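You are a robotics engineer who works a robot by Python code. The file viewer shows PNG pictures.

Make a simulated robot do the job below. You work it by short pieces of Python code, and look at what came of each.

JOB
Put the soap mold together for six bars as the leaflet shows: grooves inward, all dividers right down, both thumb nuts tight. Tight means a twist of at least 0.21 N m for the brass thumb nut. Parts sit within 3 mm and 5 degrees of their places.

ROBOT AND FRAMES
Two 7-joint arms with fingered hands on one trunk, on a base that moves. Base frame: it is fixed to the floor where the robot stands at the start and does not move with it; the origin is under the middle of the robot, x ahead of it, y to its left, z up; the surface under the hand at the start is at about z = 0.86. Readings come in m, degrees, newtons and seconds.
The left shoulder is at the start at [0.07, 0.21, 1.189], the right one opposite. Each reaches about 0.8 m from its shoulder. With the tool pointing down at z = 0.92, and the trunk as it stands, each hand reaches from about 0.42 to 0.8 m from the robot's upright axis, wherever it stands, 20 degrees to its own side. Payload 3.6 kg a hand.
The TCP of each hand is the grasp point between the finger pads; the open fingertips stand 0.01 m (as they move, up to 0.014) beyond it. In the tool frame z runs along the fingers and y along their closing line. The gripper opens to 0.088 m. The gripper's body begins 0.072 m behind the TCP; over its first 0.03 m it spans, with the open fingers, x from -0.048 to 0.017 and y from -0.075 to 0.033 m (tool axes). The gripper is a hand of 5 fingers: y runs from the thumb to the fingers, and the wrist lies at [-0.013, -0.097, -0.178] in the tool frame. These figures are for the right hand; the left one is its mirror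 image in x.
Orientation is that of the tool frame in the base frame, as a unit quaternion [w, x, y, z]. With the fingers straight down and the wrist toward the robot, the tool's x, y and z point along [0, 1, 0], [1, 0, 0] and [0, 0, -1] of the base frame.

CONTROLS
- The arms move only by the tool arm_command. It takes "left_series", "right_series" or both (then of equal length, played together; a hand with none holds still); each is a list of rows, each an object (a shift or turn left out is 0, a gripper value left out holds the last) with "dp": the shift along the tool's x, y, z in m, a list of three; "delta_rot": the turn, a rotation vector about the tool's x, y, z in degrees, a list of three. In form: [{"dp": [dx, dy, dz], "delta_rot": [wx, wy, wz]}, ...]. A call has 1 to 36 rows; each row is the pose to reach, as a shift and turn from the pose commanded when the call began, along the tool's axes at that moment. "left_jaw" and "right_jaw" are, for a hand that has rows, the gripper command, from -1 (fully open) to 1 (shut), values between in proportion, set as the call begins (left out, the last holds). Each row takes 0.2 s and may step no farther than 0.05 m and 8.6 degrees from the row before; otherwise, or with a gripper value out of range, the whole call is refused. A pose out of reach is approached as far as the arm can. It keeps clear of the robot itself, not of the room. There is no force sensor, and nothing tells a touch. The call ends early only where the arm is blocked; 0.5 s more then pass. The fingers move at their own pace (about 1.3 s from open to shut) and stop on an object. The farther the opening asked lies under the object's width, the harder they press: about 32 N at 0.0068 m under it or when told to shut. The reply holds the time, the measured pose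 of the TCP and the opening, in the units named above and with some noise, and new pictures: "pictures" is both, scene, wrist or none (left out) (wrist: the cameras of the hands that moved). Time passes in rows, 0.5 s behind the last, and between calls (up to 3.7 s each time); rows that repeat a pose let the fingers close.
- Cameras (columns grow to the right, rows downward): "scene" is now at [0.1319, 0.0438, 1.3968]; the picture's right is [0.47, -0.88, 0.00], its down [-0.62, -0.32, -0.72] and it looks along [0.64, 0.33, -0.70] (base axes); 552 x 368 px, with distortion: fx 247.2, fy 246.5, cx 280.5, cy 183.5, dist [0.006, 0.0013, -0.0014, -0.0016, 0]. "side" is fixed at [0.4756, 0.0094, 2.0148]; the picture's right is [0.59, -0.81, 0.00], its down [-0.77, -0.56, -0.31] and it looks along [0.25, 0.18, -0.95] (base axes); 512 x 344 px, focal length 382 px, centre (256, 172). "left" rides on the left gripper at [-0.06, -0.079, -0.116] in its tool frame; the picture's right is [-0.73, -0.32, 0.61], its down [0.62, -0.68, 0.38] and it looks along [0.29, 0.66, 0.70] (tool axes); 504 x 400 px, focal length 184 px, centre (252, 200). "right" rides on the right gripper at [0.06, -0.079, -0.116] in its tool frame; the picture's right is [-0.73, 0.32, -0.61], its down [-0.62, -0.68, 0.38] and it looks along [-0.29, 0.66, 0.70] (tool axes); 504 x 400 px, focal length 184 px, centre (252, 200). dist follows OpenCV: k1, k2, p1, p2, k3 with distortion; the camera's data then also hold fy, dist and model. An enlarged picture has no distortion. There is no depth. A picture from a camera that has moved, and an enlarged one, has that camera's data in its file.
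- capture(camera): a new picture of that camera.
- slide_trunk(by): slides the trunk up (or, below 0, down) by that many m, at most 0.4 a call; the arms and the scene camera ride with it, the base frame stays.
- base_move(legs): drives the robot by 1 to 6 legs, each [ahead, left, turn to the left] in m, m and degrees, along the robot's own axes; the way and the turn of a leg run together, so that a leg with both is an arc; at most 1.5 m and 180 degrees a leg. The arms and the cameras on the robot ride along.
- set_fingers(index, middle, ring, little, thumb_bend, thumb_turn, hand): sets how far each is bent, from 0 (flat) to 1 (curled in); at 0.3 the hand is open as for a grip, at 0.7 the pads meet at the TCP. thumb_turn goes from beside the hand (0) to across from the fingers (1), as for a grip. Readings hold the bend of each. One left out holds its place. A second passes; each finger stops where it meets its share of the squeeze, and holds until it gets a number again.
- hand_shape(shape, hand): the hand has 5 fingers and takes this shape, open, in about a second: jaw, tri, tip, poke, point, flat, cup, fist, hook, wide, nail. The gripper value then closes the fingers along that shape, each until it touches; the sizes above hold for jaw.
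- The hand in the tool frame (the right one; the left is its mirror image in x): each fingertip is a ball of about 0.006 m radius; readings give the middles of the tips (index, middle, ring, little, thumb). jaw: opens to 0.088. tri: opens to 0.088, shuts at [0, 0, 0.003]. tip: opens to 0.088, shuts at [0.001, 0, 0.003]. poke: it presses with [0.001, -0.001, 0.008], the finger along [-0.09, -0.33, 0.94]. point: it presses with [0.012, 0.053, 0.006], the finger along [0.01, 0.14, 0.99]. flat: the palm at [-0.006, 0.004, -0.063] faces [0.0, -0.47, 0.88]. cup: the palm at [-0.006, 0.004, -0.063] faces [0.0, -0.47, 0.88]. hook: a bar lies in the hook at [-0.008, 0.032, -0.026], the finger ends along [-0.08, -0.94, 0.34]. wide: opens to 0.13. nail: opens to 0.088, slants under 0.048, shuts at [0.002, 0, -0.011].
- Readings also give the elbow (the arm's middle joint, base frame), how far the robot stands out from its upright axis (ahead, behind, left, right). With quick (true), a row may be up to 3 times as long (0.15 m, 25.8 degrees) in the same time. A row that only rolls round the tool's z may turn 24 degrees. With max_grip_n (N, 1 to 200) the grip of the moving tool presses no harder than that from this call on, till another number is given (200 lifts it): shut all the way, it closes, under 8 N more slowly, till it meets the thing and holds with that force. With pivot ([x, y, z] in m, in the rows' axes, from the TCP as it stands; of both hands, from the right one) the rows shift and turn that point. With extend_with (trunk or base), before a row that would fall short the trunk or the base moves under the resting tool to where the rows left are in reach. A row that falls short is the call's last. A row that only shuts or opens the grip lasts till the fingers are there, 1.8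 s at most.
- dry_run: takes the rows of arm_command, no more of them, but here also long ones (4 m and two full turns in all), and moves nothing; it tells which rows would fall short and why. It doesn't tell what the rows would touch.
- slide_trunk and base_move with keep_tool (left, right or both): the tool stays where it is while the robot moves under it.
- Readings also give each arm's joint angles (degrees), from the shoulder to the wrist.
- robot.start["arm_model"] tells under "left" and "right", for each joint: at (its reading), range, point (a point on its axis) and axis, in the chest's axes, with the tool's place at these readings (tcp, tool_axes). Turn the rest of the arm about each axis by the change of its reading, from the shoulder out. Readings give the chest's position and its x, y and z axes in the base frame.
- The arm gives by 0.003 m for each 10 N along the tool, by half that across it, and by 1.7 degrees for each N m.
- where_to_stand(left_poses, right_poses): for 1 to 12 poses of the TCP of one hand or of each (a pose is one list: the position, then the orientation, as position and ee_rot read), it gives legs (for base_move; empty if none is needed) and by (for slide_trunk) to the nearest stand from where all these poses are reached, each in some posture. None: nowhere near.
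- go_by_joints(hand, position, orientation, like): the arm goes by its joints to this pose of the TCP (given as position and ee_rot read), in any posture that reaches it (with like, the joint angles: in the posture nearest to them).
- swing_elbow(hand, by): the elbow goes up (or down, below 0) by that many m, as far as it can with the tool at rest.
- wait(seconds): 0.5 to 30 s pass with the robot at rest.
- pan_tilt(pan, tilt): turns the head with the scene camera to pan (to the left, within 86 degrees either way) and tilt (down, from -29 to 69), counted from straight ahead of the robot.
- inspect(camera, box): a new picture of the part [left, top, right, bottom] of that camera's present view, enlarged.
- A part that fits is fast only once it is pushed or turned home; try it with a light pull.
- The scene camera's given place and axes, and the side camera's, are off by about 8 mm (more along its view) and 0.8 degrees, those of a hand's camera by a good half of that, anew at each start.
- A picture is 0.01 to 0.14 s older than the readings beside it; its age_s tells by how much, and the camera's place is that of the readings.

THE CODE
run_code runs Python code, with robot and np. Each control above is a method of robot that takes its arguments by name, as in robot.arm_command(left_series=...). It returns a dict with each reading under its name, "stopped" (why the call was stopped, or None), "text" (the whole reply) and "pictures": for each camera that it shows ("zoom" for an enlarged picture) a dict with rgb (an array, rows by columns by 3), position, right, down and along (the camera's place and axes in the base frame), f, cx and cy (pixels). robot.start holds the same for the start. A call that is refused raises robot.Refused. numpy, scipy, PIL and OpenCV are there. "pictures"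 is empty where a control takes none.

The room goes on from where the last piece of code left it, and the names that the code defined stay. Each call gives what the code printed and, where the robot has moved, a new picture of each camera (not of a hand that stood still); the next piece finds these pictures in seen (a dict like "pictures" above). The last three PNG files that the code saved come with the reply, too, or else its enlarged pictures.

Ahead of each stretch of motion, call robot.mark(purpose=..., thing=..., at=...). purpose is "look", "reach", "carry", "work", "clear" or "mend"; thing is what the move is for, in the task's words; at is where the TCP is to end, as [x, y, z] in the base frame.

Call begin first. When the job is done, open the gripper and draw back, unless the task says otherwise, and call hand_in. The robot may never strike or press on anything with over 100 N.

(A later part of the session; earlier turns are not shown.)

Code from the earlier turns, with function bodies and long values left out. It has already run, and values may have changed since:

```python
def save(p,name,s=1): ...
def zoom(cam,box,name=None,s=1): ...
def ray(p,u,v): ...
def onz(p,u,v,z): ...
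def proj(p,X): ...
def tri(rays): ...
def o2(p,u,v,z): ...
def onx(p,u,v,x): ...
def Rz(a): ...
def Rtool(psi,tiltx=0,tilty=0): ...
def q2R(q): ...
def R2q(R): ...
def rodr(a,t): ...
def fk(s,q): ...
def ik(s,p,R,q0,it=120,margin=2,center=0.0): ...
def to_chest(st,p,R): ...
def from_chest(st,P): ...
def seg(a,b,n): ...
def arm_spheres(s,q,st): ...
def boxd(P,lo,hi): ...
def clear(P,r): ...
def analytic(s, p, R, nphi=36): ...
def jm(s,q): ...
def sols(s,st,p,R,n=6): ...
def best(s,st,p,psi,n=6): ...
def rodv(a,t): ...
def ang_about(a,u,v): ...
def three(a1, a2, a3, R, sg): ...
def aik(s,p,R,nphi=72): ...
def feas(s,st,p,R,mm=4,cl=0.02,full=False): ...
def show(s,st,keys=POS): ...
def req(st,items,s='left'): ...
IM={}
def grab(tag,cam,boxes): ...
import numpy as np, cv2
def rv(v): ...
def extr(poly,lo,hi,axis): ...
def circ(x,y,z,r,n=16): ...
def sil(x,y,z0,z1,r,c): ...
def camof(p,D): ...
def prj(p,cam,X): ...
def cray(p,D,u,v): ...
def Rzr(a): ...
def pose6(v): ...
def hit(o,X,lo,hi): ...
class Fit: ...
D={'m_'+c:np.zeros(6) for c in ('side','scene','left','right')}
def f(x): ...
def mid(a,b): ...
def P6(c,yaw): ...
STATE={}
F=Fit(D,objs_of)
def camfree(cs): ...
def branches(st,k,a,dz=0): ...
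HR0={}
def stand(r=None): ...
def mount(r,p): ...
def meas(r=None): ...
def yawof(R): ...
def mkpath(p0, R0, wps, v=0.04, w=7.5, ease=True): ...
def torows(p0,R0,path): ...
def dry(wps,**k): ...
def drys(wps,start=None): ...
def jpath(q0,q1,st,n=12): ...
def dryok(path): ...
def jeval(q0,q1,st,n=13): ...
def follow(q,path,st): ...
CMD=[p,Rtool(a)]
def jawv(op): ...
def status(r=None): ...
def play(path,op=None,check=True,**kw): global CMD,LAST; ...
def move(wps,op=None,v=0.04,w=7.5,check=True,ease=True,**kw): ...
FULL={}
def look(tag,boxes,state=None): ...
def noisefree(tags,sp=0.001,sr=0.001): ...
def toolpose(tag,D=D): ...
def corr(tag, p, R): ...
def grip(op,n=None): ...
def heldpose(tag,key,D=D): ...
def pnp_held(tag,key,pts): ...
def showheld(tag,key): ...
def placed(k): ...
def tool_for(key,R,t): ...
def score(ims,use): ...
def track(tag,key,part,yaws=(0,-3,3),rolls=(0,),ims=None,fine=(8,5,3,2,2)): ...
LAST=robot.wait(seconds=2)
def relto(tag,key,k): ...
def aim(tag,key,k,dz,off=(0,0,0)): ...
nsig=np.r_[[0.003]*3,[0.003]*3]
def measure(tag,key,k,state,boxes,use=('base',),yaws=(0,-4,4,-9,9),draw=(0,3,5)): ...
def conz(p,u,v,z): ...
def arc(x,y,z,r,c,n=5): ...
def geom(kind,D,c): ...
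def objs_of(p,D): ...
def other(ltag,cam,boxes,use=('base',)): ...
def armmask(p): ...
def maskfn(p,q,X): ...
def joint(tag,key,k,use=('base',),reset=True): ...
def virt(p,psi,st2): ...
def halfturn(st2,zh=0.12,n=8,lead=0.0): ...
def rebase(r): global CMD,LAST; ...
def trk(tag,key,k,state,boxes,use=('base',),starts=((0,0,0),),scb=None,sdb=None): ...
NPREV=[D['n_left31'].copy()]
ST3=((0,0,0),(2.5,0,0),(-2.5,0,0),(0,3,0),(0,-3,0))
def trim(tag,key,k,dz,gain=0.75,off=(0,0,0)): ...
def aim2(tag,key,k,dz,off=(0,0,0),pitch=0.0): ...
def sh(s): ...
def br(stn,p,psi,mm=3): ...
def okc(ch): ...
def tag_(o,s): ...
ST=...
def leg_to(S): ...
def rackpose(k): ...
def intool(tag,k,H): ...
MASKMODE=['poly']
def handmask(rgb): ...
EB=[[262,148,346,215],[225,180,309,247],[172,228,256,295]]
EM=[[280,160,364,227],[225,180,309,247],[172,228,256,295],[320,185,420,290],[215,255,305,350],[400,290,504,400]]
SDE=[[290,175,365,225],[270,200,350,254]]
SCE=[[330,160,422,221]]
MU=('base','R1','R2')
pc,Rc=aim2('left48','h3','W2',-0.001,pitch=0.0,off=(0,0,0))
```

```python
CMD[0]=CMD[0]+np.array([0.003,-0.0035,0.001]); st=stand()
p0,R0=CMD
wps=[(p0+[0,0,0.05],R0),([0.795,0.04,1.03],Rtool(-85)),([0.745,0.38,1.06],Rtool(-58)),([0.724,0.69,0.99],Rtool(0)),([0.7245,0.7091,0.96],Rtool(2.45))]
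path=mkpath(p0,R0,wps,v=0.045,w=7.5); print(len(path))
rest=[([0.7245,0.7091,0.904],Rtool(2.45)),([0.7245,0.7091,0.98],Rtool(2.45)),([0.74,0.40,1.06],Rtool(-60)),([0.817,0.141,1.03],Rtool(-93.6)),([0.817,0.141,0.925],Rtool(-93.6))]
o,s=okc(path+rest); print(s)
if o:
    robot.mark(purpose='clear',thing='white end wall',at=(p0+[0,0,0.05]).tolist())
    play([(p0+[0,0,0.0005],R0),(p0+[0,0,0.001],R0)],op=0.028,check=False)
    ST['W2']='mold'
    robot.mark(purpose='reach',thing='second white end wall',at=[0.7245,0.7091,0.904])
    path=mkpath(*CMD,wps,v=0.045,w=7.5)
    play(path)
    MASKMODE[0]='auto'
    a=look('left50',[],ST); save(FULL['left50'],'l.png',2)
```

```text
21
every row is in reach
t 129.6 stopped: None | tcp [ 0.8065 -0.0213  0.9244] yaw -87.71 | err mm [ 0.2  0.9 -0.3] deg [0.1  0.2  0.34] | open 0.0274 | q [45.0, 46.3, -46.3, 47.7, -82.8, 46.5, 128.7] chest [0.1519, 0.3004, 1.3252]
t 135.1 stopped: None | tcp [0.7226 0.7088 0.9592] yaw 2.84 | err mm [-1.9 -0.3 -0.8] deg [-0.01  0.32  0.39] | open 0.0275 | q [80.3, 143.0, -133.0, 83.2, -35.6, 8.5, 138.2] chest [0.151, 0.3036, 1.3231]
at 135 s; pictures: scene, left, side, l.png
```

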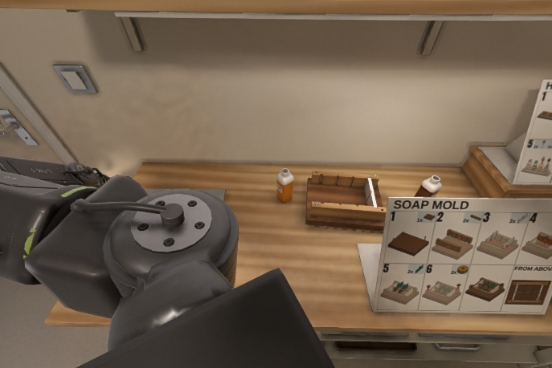

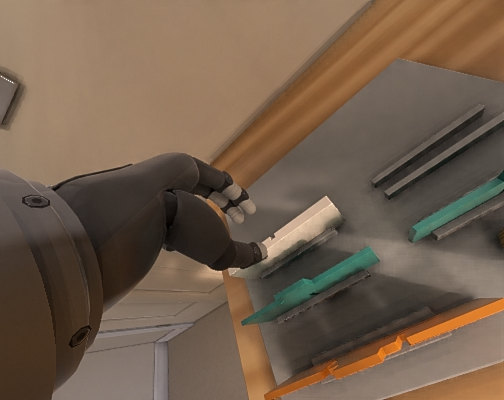

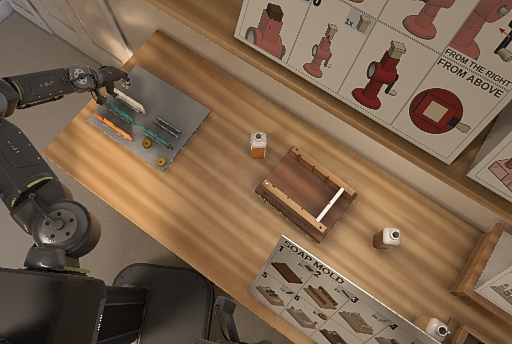

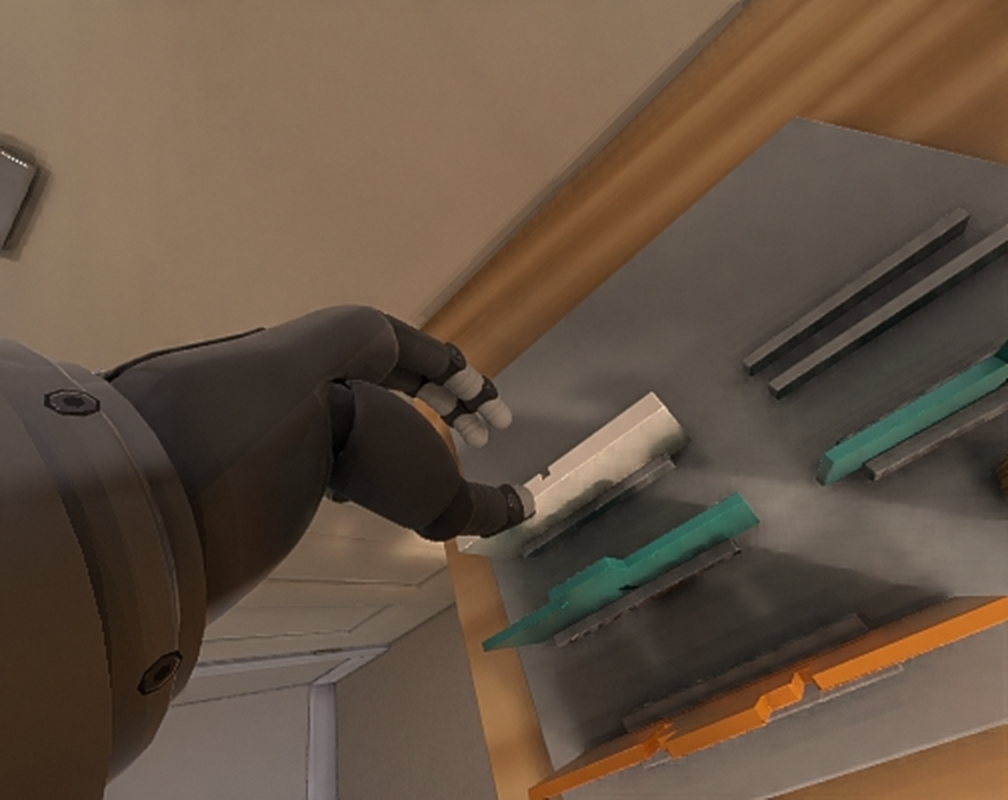

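```python
print(LAST['left_elbow'])
a=grab('left50','left',[[250,180,370,275],[230,235,390,335],[260,290,504,400],[390,150,504,260]])
RK=['W1','G1','G2','O']
F.run([FULL['left50']],{'n_left50':(np.zeros(6),nsig)},use=RK,rads=(6,4,3,2))
F.run(a,{'n_left50':(np.zeros(6),nsig)},use=RK,rads=(8,5,3,2,2))
print(D['n_left50'],toolpose('left50')[1],yawof(toolpose('left50')[0]),CMD[0])
SDM=[[250,140,335,197],[280,160,365,217],[265,190,350,247],[250,160,335,217]]
PR=np.r_[0.002,0.002,0.002,0.02,0.02,0.02]; PW=np.r_[0.001,0.001,0.0002,0.01,0.002,0.002]
def sidefit(tag,keys,more=[],morefree={}):
    IM[tag]=[]; STATE[tag]=dict(ST); D['n_'+tag]=np.zeros(6); z=grab(tag,'side',SDM)
    free={'n_'+tag:(np.zeros(6),np.r_[[0.0004]*3,[0.0002]*3]),**morefree}
    for k in keys: free['in_'+k]=(None,PW if k[0]=='R' else PR)
    F.run(z+more,free,use=['base']+[k for k in ST if ST[k]=='mold'],rads=(6,4,3,2,2))
    for k in keys: print(k,np.round(D['in_'+k][:3]*1000,2),np.round(np.degrees(D['in_'+k][3:]),2),'sd',np.round(F.sd['in_'+k][:3]*1000,2))
    return z
GOAL={k:D['in_'+k].copy() for k in ['W1','W2','O','G1','G2','N1','N2']}
z=sidefit('side50',['R1','R2','W2'])
F.draw(a[0],'a.png'); F.draw(z[1],'b.png')
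```

```text
[0.4276, 0.6497, 1.343]
[('left50', 284, 0.42)]
[('left50', 195, 0.88), ('left50', 290, 0.58), ('left50', 525, 0.6), ('left50', 134, 0.48)]
[ 0.0008  0.0017  0.0011  0.0028 -0.0035  0.0048] [0.7224 0.7083 0.958 ] 2.700194897253115 [0.7245 0.7091 0.96  ]
[('side50', 460, 0.14), ('side50', 605, 0.12), ('side50', 605, 0.16), ('side50', 586, 0.11)]
R1 [ -0.09 -70.55   0.41] [-0.07  0.01  0.01] sd [0.12 0.13 0.2 ]
R2 [ 0.22 69.77  0.41] [180.13  -0.03   0.01] sd [0.16 0.11 0.2 ]
W2 [-79.34  -0.36   0.76] [-90.12   0.18  -0.18] sd [0.12 0.91 1.83]
at 135 s; pictures: a.png, b.png
```

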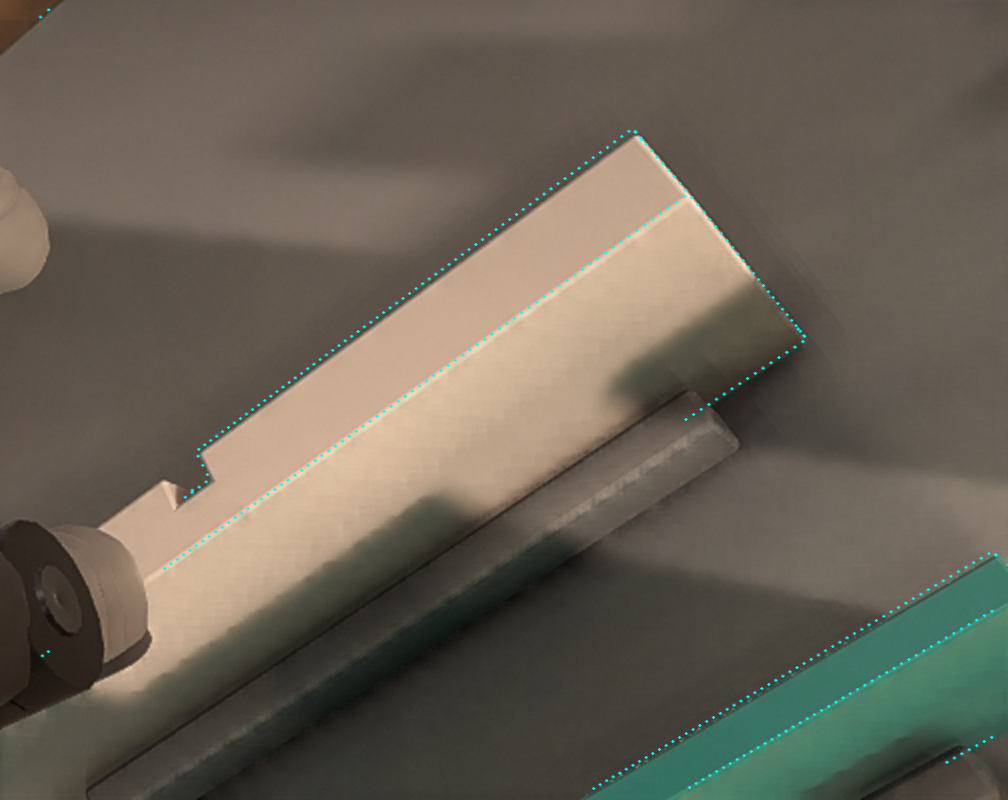

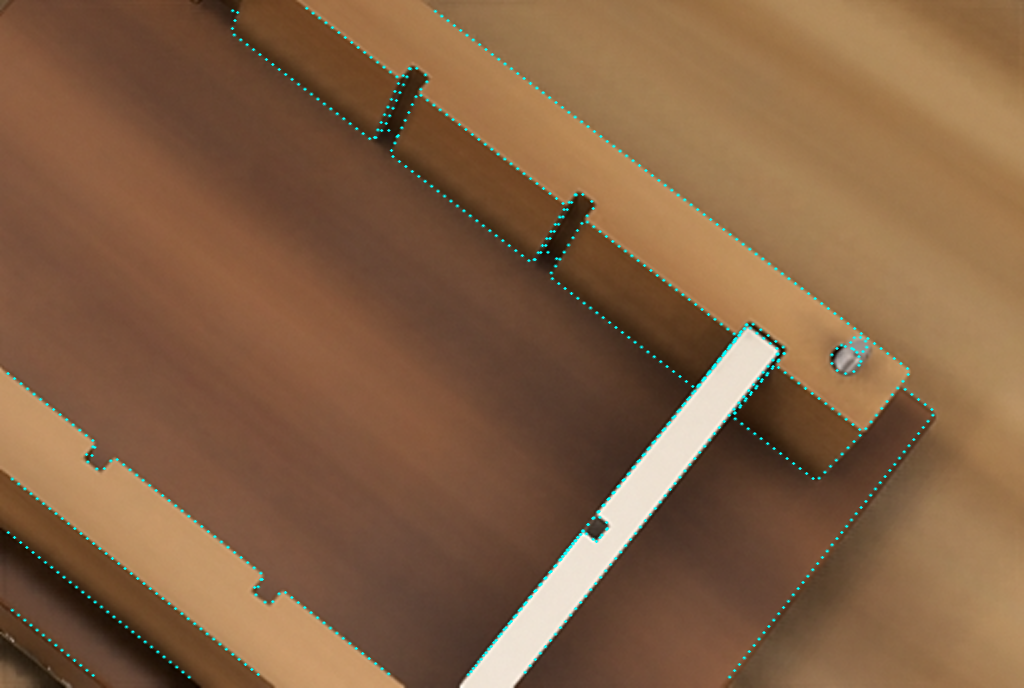

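```python
def regoal():
    r1,r2=D['in_R1'],D['in_R2']
    def g(X):
        p1=r1[:2]+Rz(np.degrees(r1[3]))[:2,:2]@[X,0.0075]; p2=r2[:2]+Rz(np.degrees(r2[3]))[:2,:2]@[-X,0.0075]
        d=p2-p1; return (p1+p2)/2,np.arctan2(d[1],d[0])
    for k,X in [('W1',0.08),('G1',0.0255),('G2',-0.0255)]:
        if ST.get(k)!='mold': c,y=g(X); D['in_'+k]=np.r_[c,0.0004,y,0,0]; print(k,D['in_'+k])
regoal(); D['in_W2'][2]=0.0004; D['in_W2'][1]=-0.0005
HR0['h4']=np.diag([-1.,1,-1]); D['h4']=np.array([0,-0.001,0.0335,0,0,0])
pg,Rg=tool_for('h4',*rackpose('W1')); print(pg,yawof(Rg))
pc,Rc=corr('left50',pg,Rg); print(pc,yawof(Rc))
move([(pc+[0,0,0.03],Rc),(pc,Rc)],v=0.018)
a=look('left51',[[225,165,345,260],[165,225,285,320],[230,235,390,335],[260,290,504,400],[390,100,504,260]],ST); D['n_left51']=D['n_left50'].copy()
F.run([FULL['left51']],{'n_left51':(D['n_left50'].copy(),nsig)},use=RK,rads=(6,4,3,2))
F.run(a,{'n_left51':(D['n_left50'].copy(),nsig)},use=RK,rads=(8,5,3,2,2))
e=intool('left51','W1',HR0['h4']); print(D['n_left51'],LAST['left_fingertips'])
F.draw(FULL['left51'],'a.png')
```

```text
W1 [ 0.0801 -0.0003  0.0004  1.5683  0.      0.    ]
G1 [ 0.0256 -0.0004  0.0004  1.5683  0.      0.    ]
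G2 [-0.0254 -0.0004  0.0004  1.5683  0.      0.    ]
[0.7241 0.7091 0.9037] 2.453137815677754
[0.7262 0.7099 0.9056] 2.203326136115033
t 136.5 stopped: None | tcp [0.7231 0.7111 0.9049] yaw 2.84 | err mm [-3.1  1.2 -0.7] deg [0.06 0.39 0.63] | open 0.0275 | q [92.7, 141.6, -139.9, 74.4, -36.4, 8.9, 133.2] chest [0.151, 0.3037, 1.3231]
[('left51', 265, 0.43)]
[('left51', 165, 0.84), ('left51', 124, 0.46), ('left51', 202, 0.45), ('left51', 339, 0.47), ('left51', 193, 0.43)]
W1 in tool mm [-1.37 -1.01 33.87] deg [ 0.01 -0.2  -0.19]
[ 0.001   0.0013  0.0017  0.0038 -0.0033  0.0051] [[-0.0071, 0.0196, 0.0033], [0.0071, 0.0199, 0.0019], [0.021, -0.006, -0.0464], [0.0313, -0.0067, -0.0517], [0.0001, -0.0218, 0.0029]]
at 137 s; pictures: scene, left, side, a.png
```

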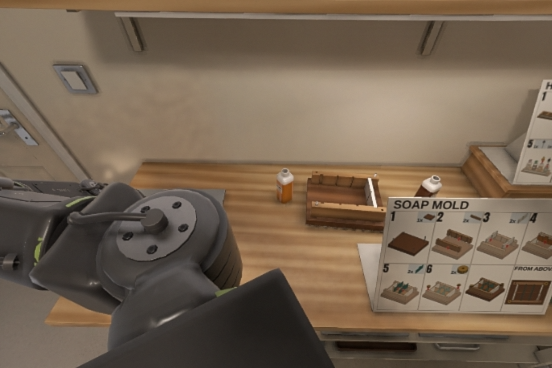

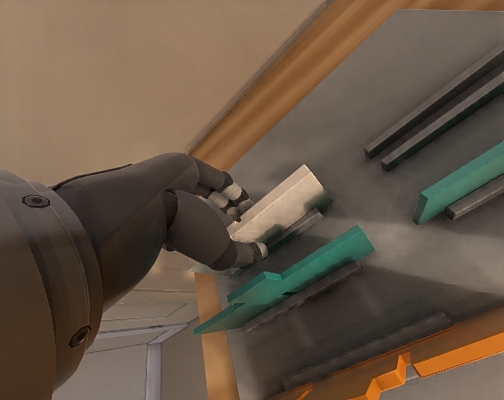

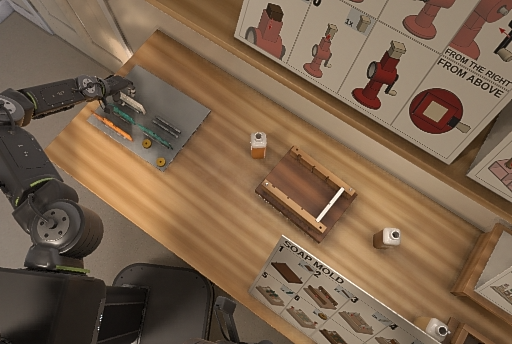

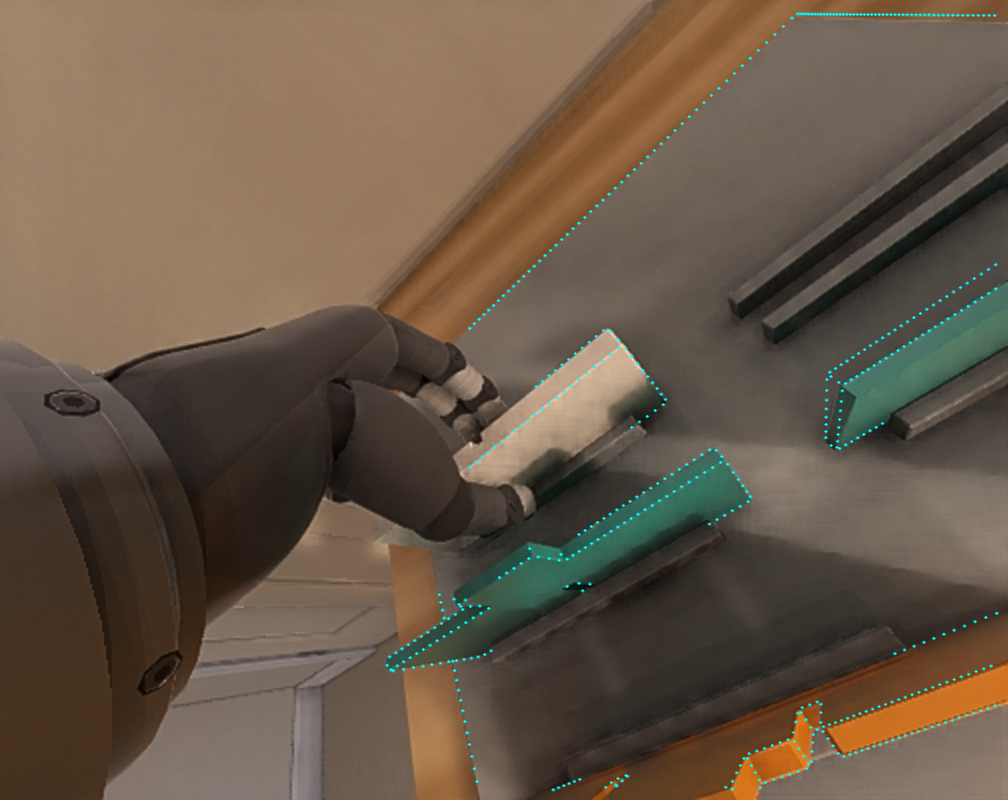

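```python
p1=CMD[0]+CMD[1]@np.array([-0.001,0,0])
play([(p1,CMD[1])]*2,op=0.0025,check=False); print(LAST['left_fingertips'],LAST['left_bend'])
robot.mark(purpose='carry',thing='second white end wall',at=[0.817,0.141,0.926])
play([(CMD[0]+[0,0,0.003],CMD[1]),(CMD[0]+[0,0,0.006],CMD[1])],check=False); print(LAST['left_fingertips'],LAST['left_bend'])
MASKMODE[0]='poly'
a=look('left52',EB,{**ST,'W1':'h4'}); D['h4']=np.array([-0.0005,-0.001,0.033,0,0,0]); track('left52','h4','W1',yaws=(0,-3,3))
F.draw(a[0],'a.png'); F.draw(a[2],'b.png')
```

```text
t 138.4 stopped: None | tcp [0.7237 0.7105 0.9029] yaw 2.75 | err mm [-2.6  1.6 -2.7] deg [0.07 0.39 0.55] | open 0.0052 | q [92.8, 141.6, -140.1, 74.5, -36.4, 8.6, 133.1] chest [0.1511, 0.3035, 1.3231]
[[-0.0055, 0.0077, 0.0032], [0.009, 0.0081, 0.0024], [0.0208, -0.0063, -0.0522], [0.0304, -0.0065, -0.0565], [0.0012, -0.0091, 0.0016]] [0.69, 0.69, 0.99, 1.0, 0.66, 1.0]
t 139.4 stopped: None | tcp [0.7234 0.7103 0.9084] yaw 2.75 | err mm [-2.9  1.4 -3.2] deg [0.14 0.47 0.55] | open 0.0068 | q [91.6, 141.6, -139.5, 75.3, -36.1, 8.6, 133.4] chest [0.1511, 0.3037, 1.3231]
[[-0.0071, 0.0082, 0.0033], [0.0074, 0.0087, 0.003], [0.0212, -0.0039, -0.0549], [0.031, -0.005, -0.0599], [-0.0001, -0.0095, 0.0022]] [0.69, 0.69, 1.0, 1.0, 0.67, 1.0]
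[('left52', 126, 0.1), ('left52', 56, 0.07), ('left52', 94, 0.36)]
h4 in tool mm [ 0.11 -0.83 31.47] deg [-1.84 -0.05  0.16] | world [0.7232 0.7093 0.8768] yaw -87.08 up [0.0355 0.002  0.9994]
at 139 s; pictures: scene, left, side, a.png, b.png
```

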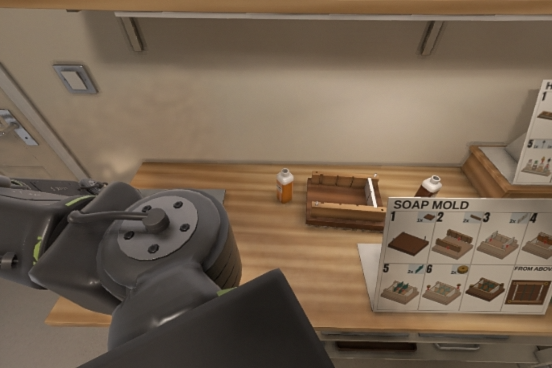

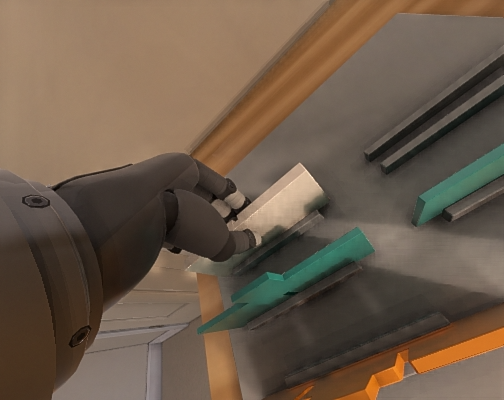

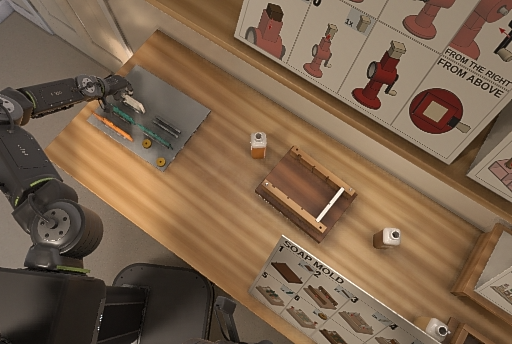

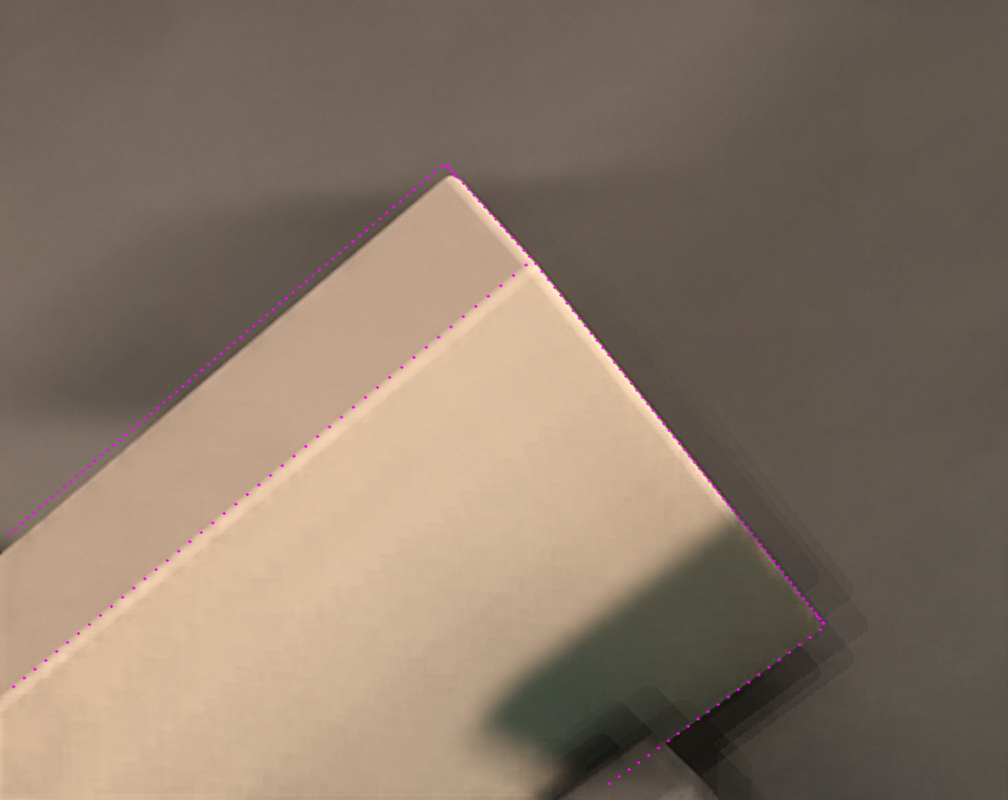

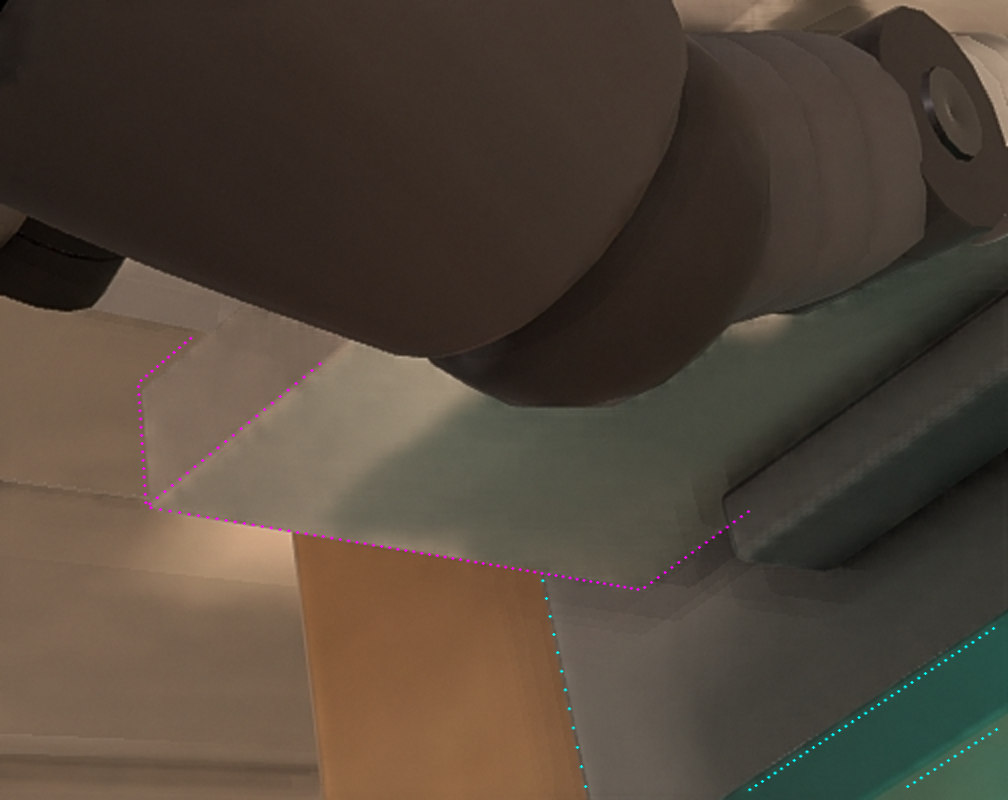

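```python
D['n_left52']=np.array([0.001,0.0013,0.0017,0,0,0.])
Rg_,tg_=placed('W1'); pt,Rt=tool_for('h4',Rg_,tg_+[0,0,0.059]); pt=pt-np.array([0.002,0.0005,0.0])
print(pt,yawof(Rt))
wps=[(CMD[0]+[0,0,0.05],CMD[1]),([0.725,0.68,1.02],Rtool(-3)),([0.745,0.38,1.06],Rtool(-58)),(pt+[-0.008,0.012,0.05],Rt),(pt,Rt)]
path=mkpath(*CMD,wps,v=0.04,w=7); print(len(path)); o,s=okc(path+[(pt-[0,0,0.06],Rt)]); print(s)
if o and play(path):
    print(LAST['left_fingertips'])
    NPREV[0]=np.array([0.002,0.0003,-0.0005,0,0,0])
    a=look('left53',[],{**ST,'W1':'h4'}); save(FULL['left53'],'l.png',2)
```

```text
[0.815  0.1414 0.9828] -93.89648936558287
20
every row is in reach
t 144.1 stopped: None | tcp [0.8163 0.1404 0.9822] yaw -93.44 | err mm [ 1.3 -1.  -0.6] deg [0.01 0.23 0.45] | open 0.0062 | q [34.6, 80.2, -56.3, 76.9, -57.0, 41.3, 119.1] chest [0.1524, 0.3022, 1.326]
[[-0.0071, 0.0082, 0.0033], [0.0074, 0.0087, 0.003], [0.0212, -0.0039, -0.0549], [0.031, -0.005, -0.0599], [-0.0001, -0.0095, 0.0022]]
at 144 s; pictures: scene, left, side, l.png
```

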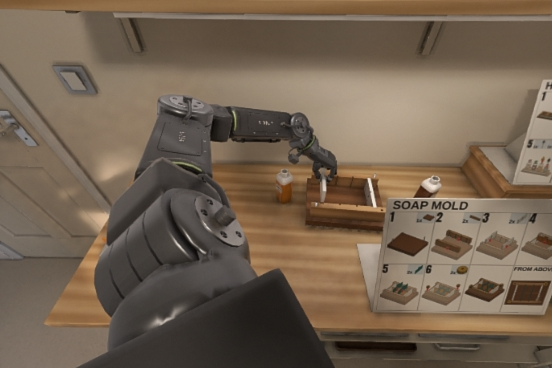

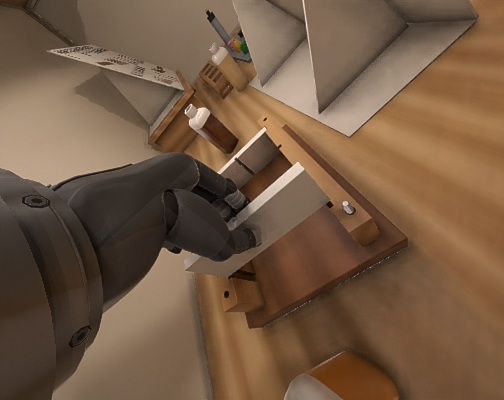

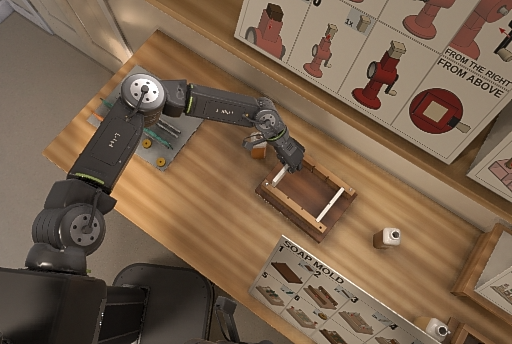

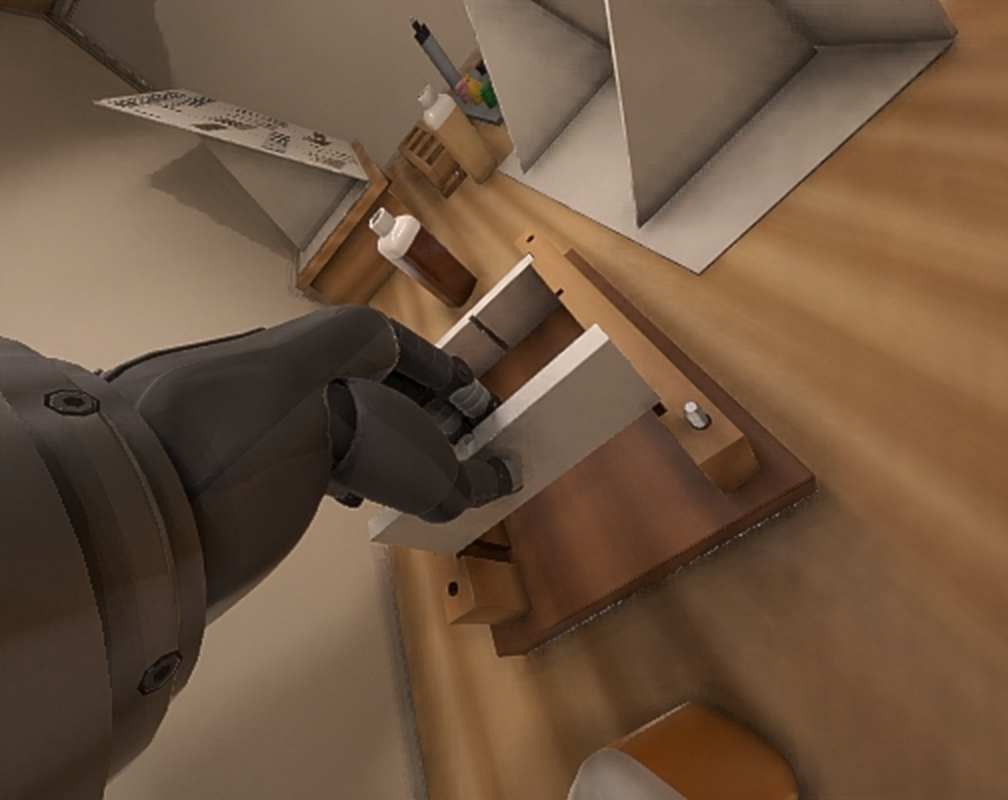

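```python
EM=[[275,155,359,222],[225,180,309,247],[172,228,256,295],[310,175,420,262],[205,255,305,335],[225,110,325,190]]
SDE=[[250,145,330,199],[270,185,355,242]]; SCE=[[295,160,387,221]]
MU=('base','R1','R2','W2')
a,e,b,z=trk('left53','h4','W1',ST,EM,use=MU,starts=ST3,scb=SCE,sdb=SDE)
F.draw(a[2],'a.png'); F.draw(a[0],'b.png'); F.draw(z[0],'c.png')
```

```text
h4 in tool mm [ 0.23 -0.82 32.49] deg [-2.88 -0.42  0.65] | world [0.8162 0.1412 0.9498] yaw 177.24 up [ 0.009  -0.0173  0.9998]
[('scene_left53', 834, 0.27)]
[('left53', 371, 0.41), ('left53', 152, 0.28), ('left53', 274, 0.47), ('left53', 331, 0.4), ('left53', 383, 0.44), ('left53', 616, 0.32), ('scene_left53', 921, 0.27), ('side_left53', 452, 0.23), ('side_left53', 701, 0.17)]
view [ 1.8842  0.0796 -0.7921] [-0.0077 -0.143   0.047 ] sd [0.1245 0.0892 0.0482]
part vs place mm [ 2.28 -0.69 57.57] deg [-0.67 -0.77  0.74] | ends [array([ 2.29, -1.49, 56.75]), array([ 2.27,  0.12, 58.4 ])]
at 144 s; pictures: a.png, b.png, c.png
```

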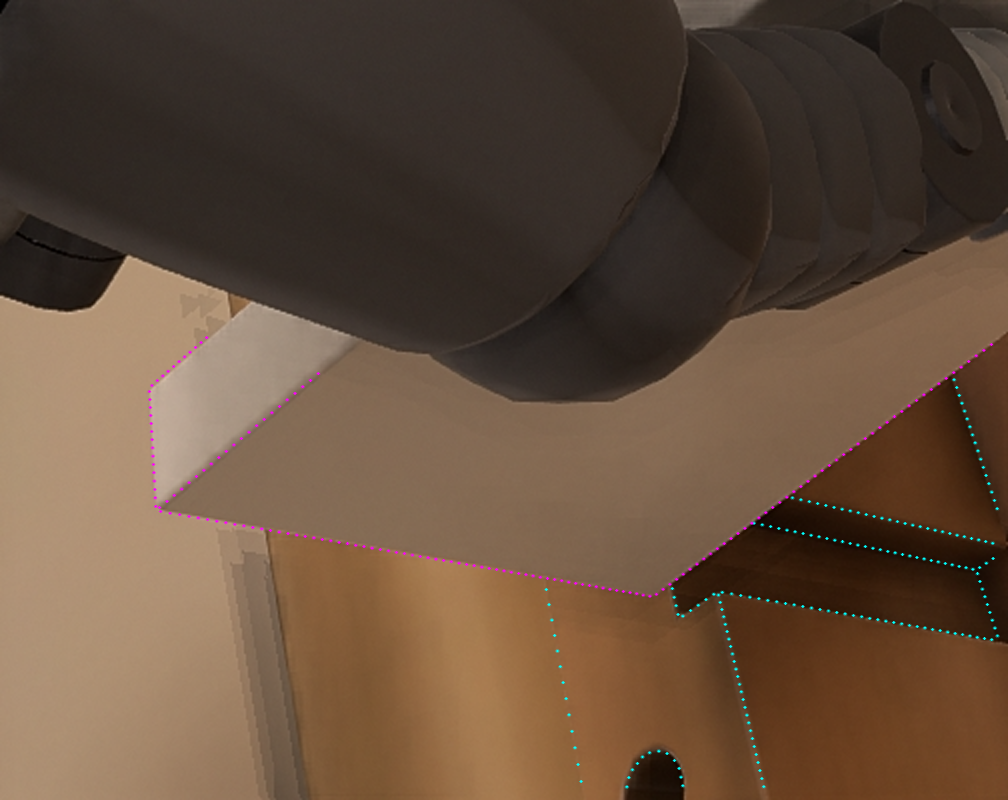

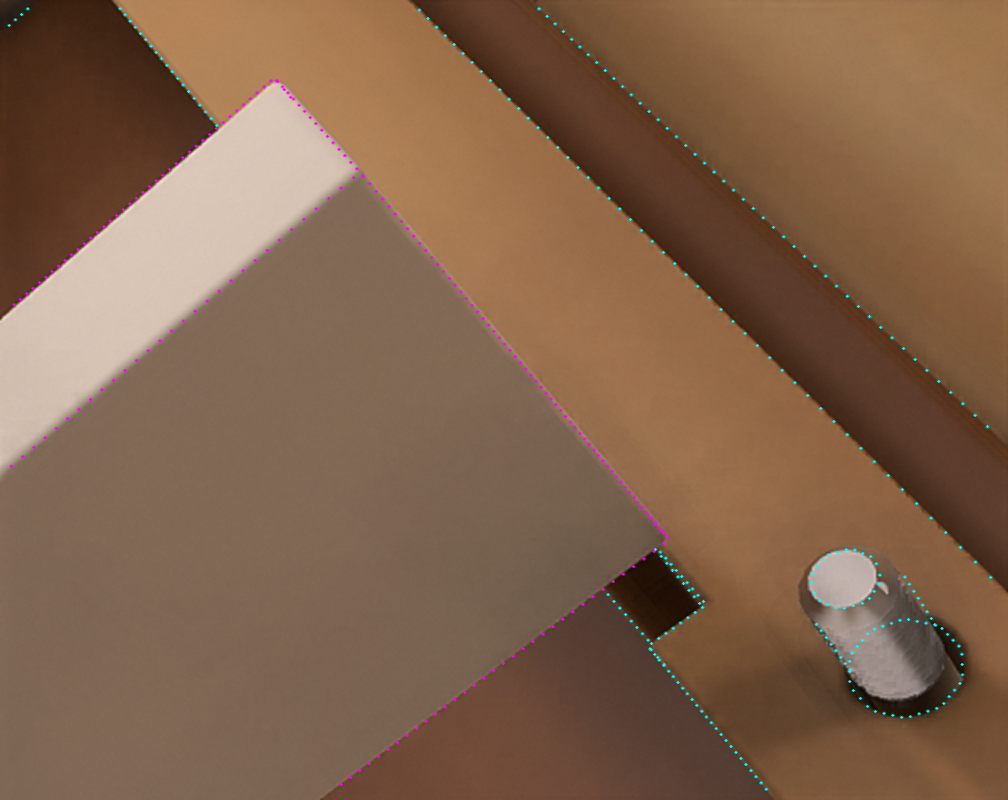

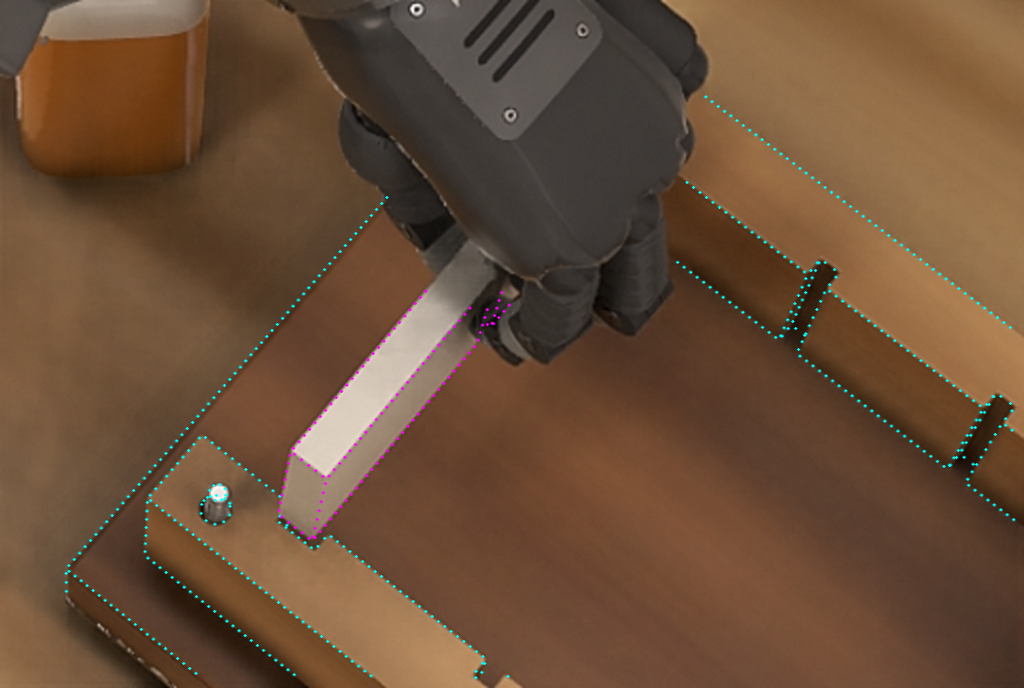

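```python
pc,Rc=aim2('left53','h4','W1',0.0515); print(pc-CMD[0],yawof(Rc))
if move([(pc,Rc)],v=0.004,w=1.2):
    a,e,b,z=trk('left54','h4','W1',ST,EM,use=MU,starts=ST3,scb=SCE,sdb=SDE)
    F.draw(a[2],'a.png'); F.draw(a[0],'b.png')
```

```text
[ 0.0018 -0.0004 -0.0061] -94.6627933779689
t 145.5 stopped: None | tcp [0.8176 0.1405 0.9763] yaw -94.26 | err mm [ 0.8 -0.5 -0.5] deg [-0.1   0.05  0.4 ] | open 0.0062 | q [33.8, 79.4, -56.0, 75.8, -55.6, 40.7, 116.0] chest [0.1527, 0.302, 1.326]
h4 in tool mm [ 0.26 -0.82 32.54] deg [-2.94 -0.41  0.66] | world [0.8193 0.1406 0.9426] yaw 176.40 up [-0.0046 -0.0061  1.    ]
[('scene_left54', 828, 0.26)]
[('left54', 401, 0.37), ('left54', 149, 0.18), ('left54', 272, 0.45), ('left54', 366, 0.38), ('left54', 389, 0.47), ('left54', 671, 0.32), ('scene_left54', 913, 0.25), ('side_left54', 448, 0.2), ('side_left54', 702, 0.17)]
view [ 1.2893 -1.1151 -1.249 ] [ 0.0164 -0.2132  0.063 ] sd [0.1131 0.0821 0.0472]
part vs place mm [-0.34  0.34 51.9 ] deg [ 0.08 -0.03 -0.15] | ends [array([-0.34,  0.51, 51.86]), array([-0.34,  0.18, 51.94])]
at 146 s; pictures: scene, left, side, a.png, b.png
```

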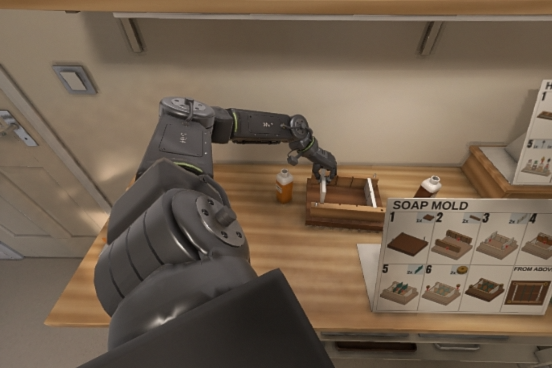

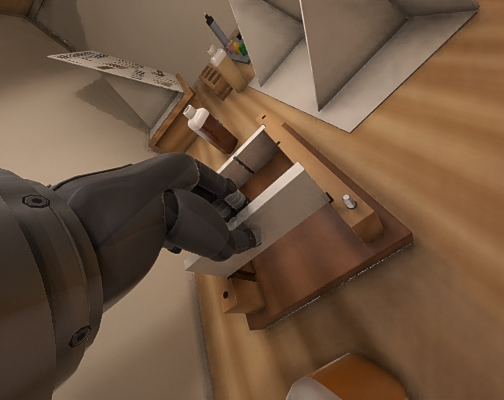

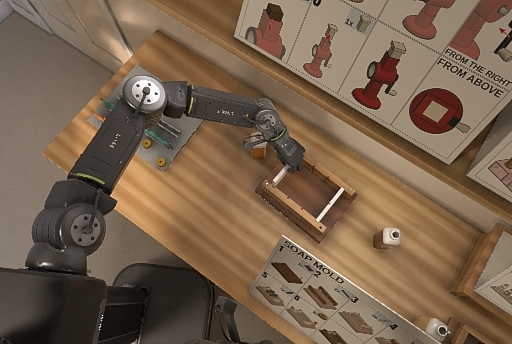

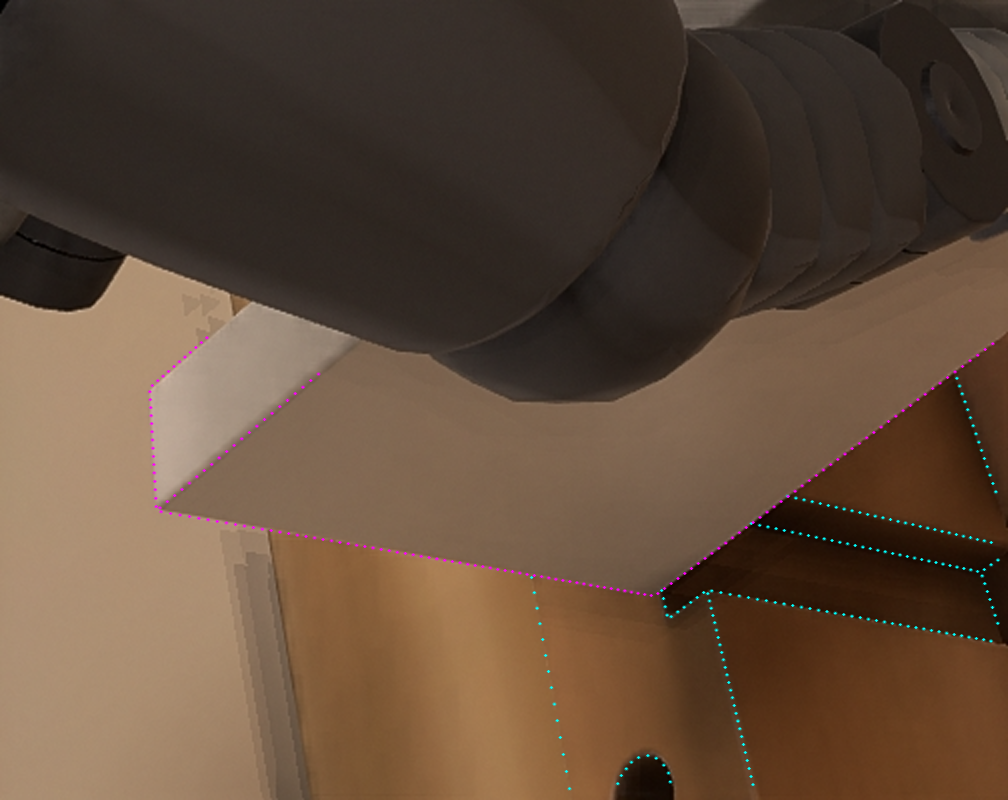

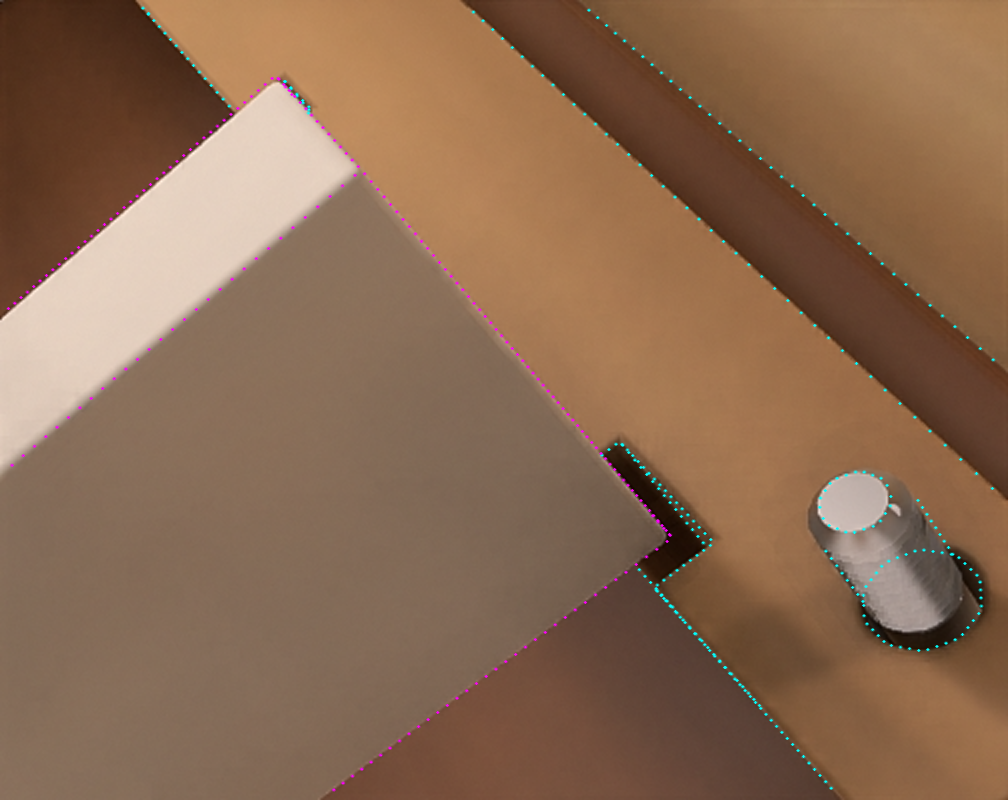

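```python
pc,Rc=aim2('left54','h4','W1',0.0455); print(pc-CMD[0],yawof(Rc))
if play([(pc+[0,0,0.0045],Rc),(pc+[0,0,0.0022],Rc),(pc,Rc)]):
    a,e,b,z=trk('left55','h4','W1',ST,EM,use=MU,starts=ST3,scb=SCE,sdb=SDE)
    F.draw(a[2],'a.png'); F.draw(a[0],'b.png')
```

```text
[-0.0003  0.0003 -0.0064] -94.50946064887968
t 146.5 stopped: None | tcp [0.8162 0.1408 0.9701] yaw -94.37 | err mm [-0.3 -0.5 -0.3] deg [-0.4   0.21  0.13] | open 0.0062 | q [33.1, 79.0, -56.1, 75.4, -55.0, 40.1, 115.1] chest [0.1526, 0.302, 1.326]
h4 in tool mm [ 0.15 -0.74 32.24] deg [-2.29 -0.42  0.33] | world [0.8184 0.1416 0.9392] yaw 176.04 up [-0.0028  0.0056  1.    ]
[('scene_left55', 833, 0.26)]
[('left55', 393, 0.34), ('left55', 147, 0.26), ('left55', 291, 0.42), ('left55', 337, 0.33), ('left55', 392, 0.43), ('left55', 643, 0.29), ('scene_left55', 913, 0.27), ('side_left55', 441, 0.2), ('side_left55', 699, 0.17)]
view [ 2.9017 -0.7025  0.7571] [-0.0072 -0.2273  0.0539] sd [0.1049 0.0729 0.0423]
part vs place mm [ 0.75  0.07 45.78] deg [ 0.63  0.01 -0.43] | ends [array([ 0.75,  0.53, 45.8 ]), array([ 0.75, -0.39, 45.77])]
at 146 s; pictures: scene, left, side, a.png, b.png
```

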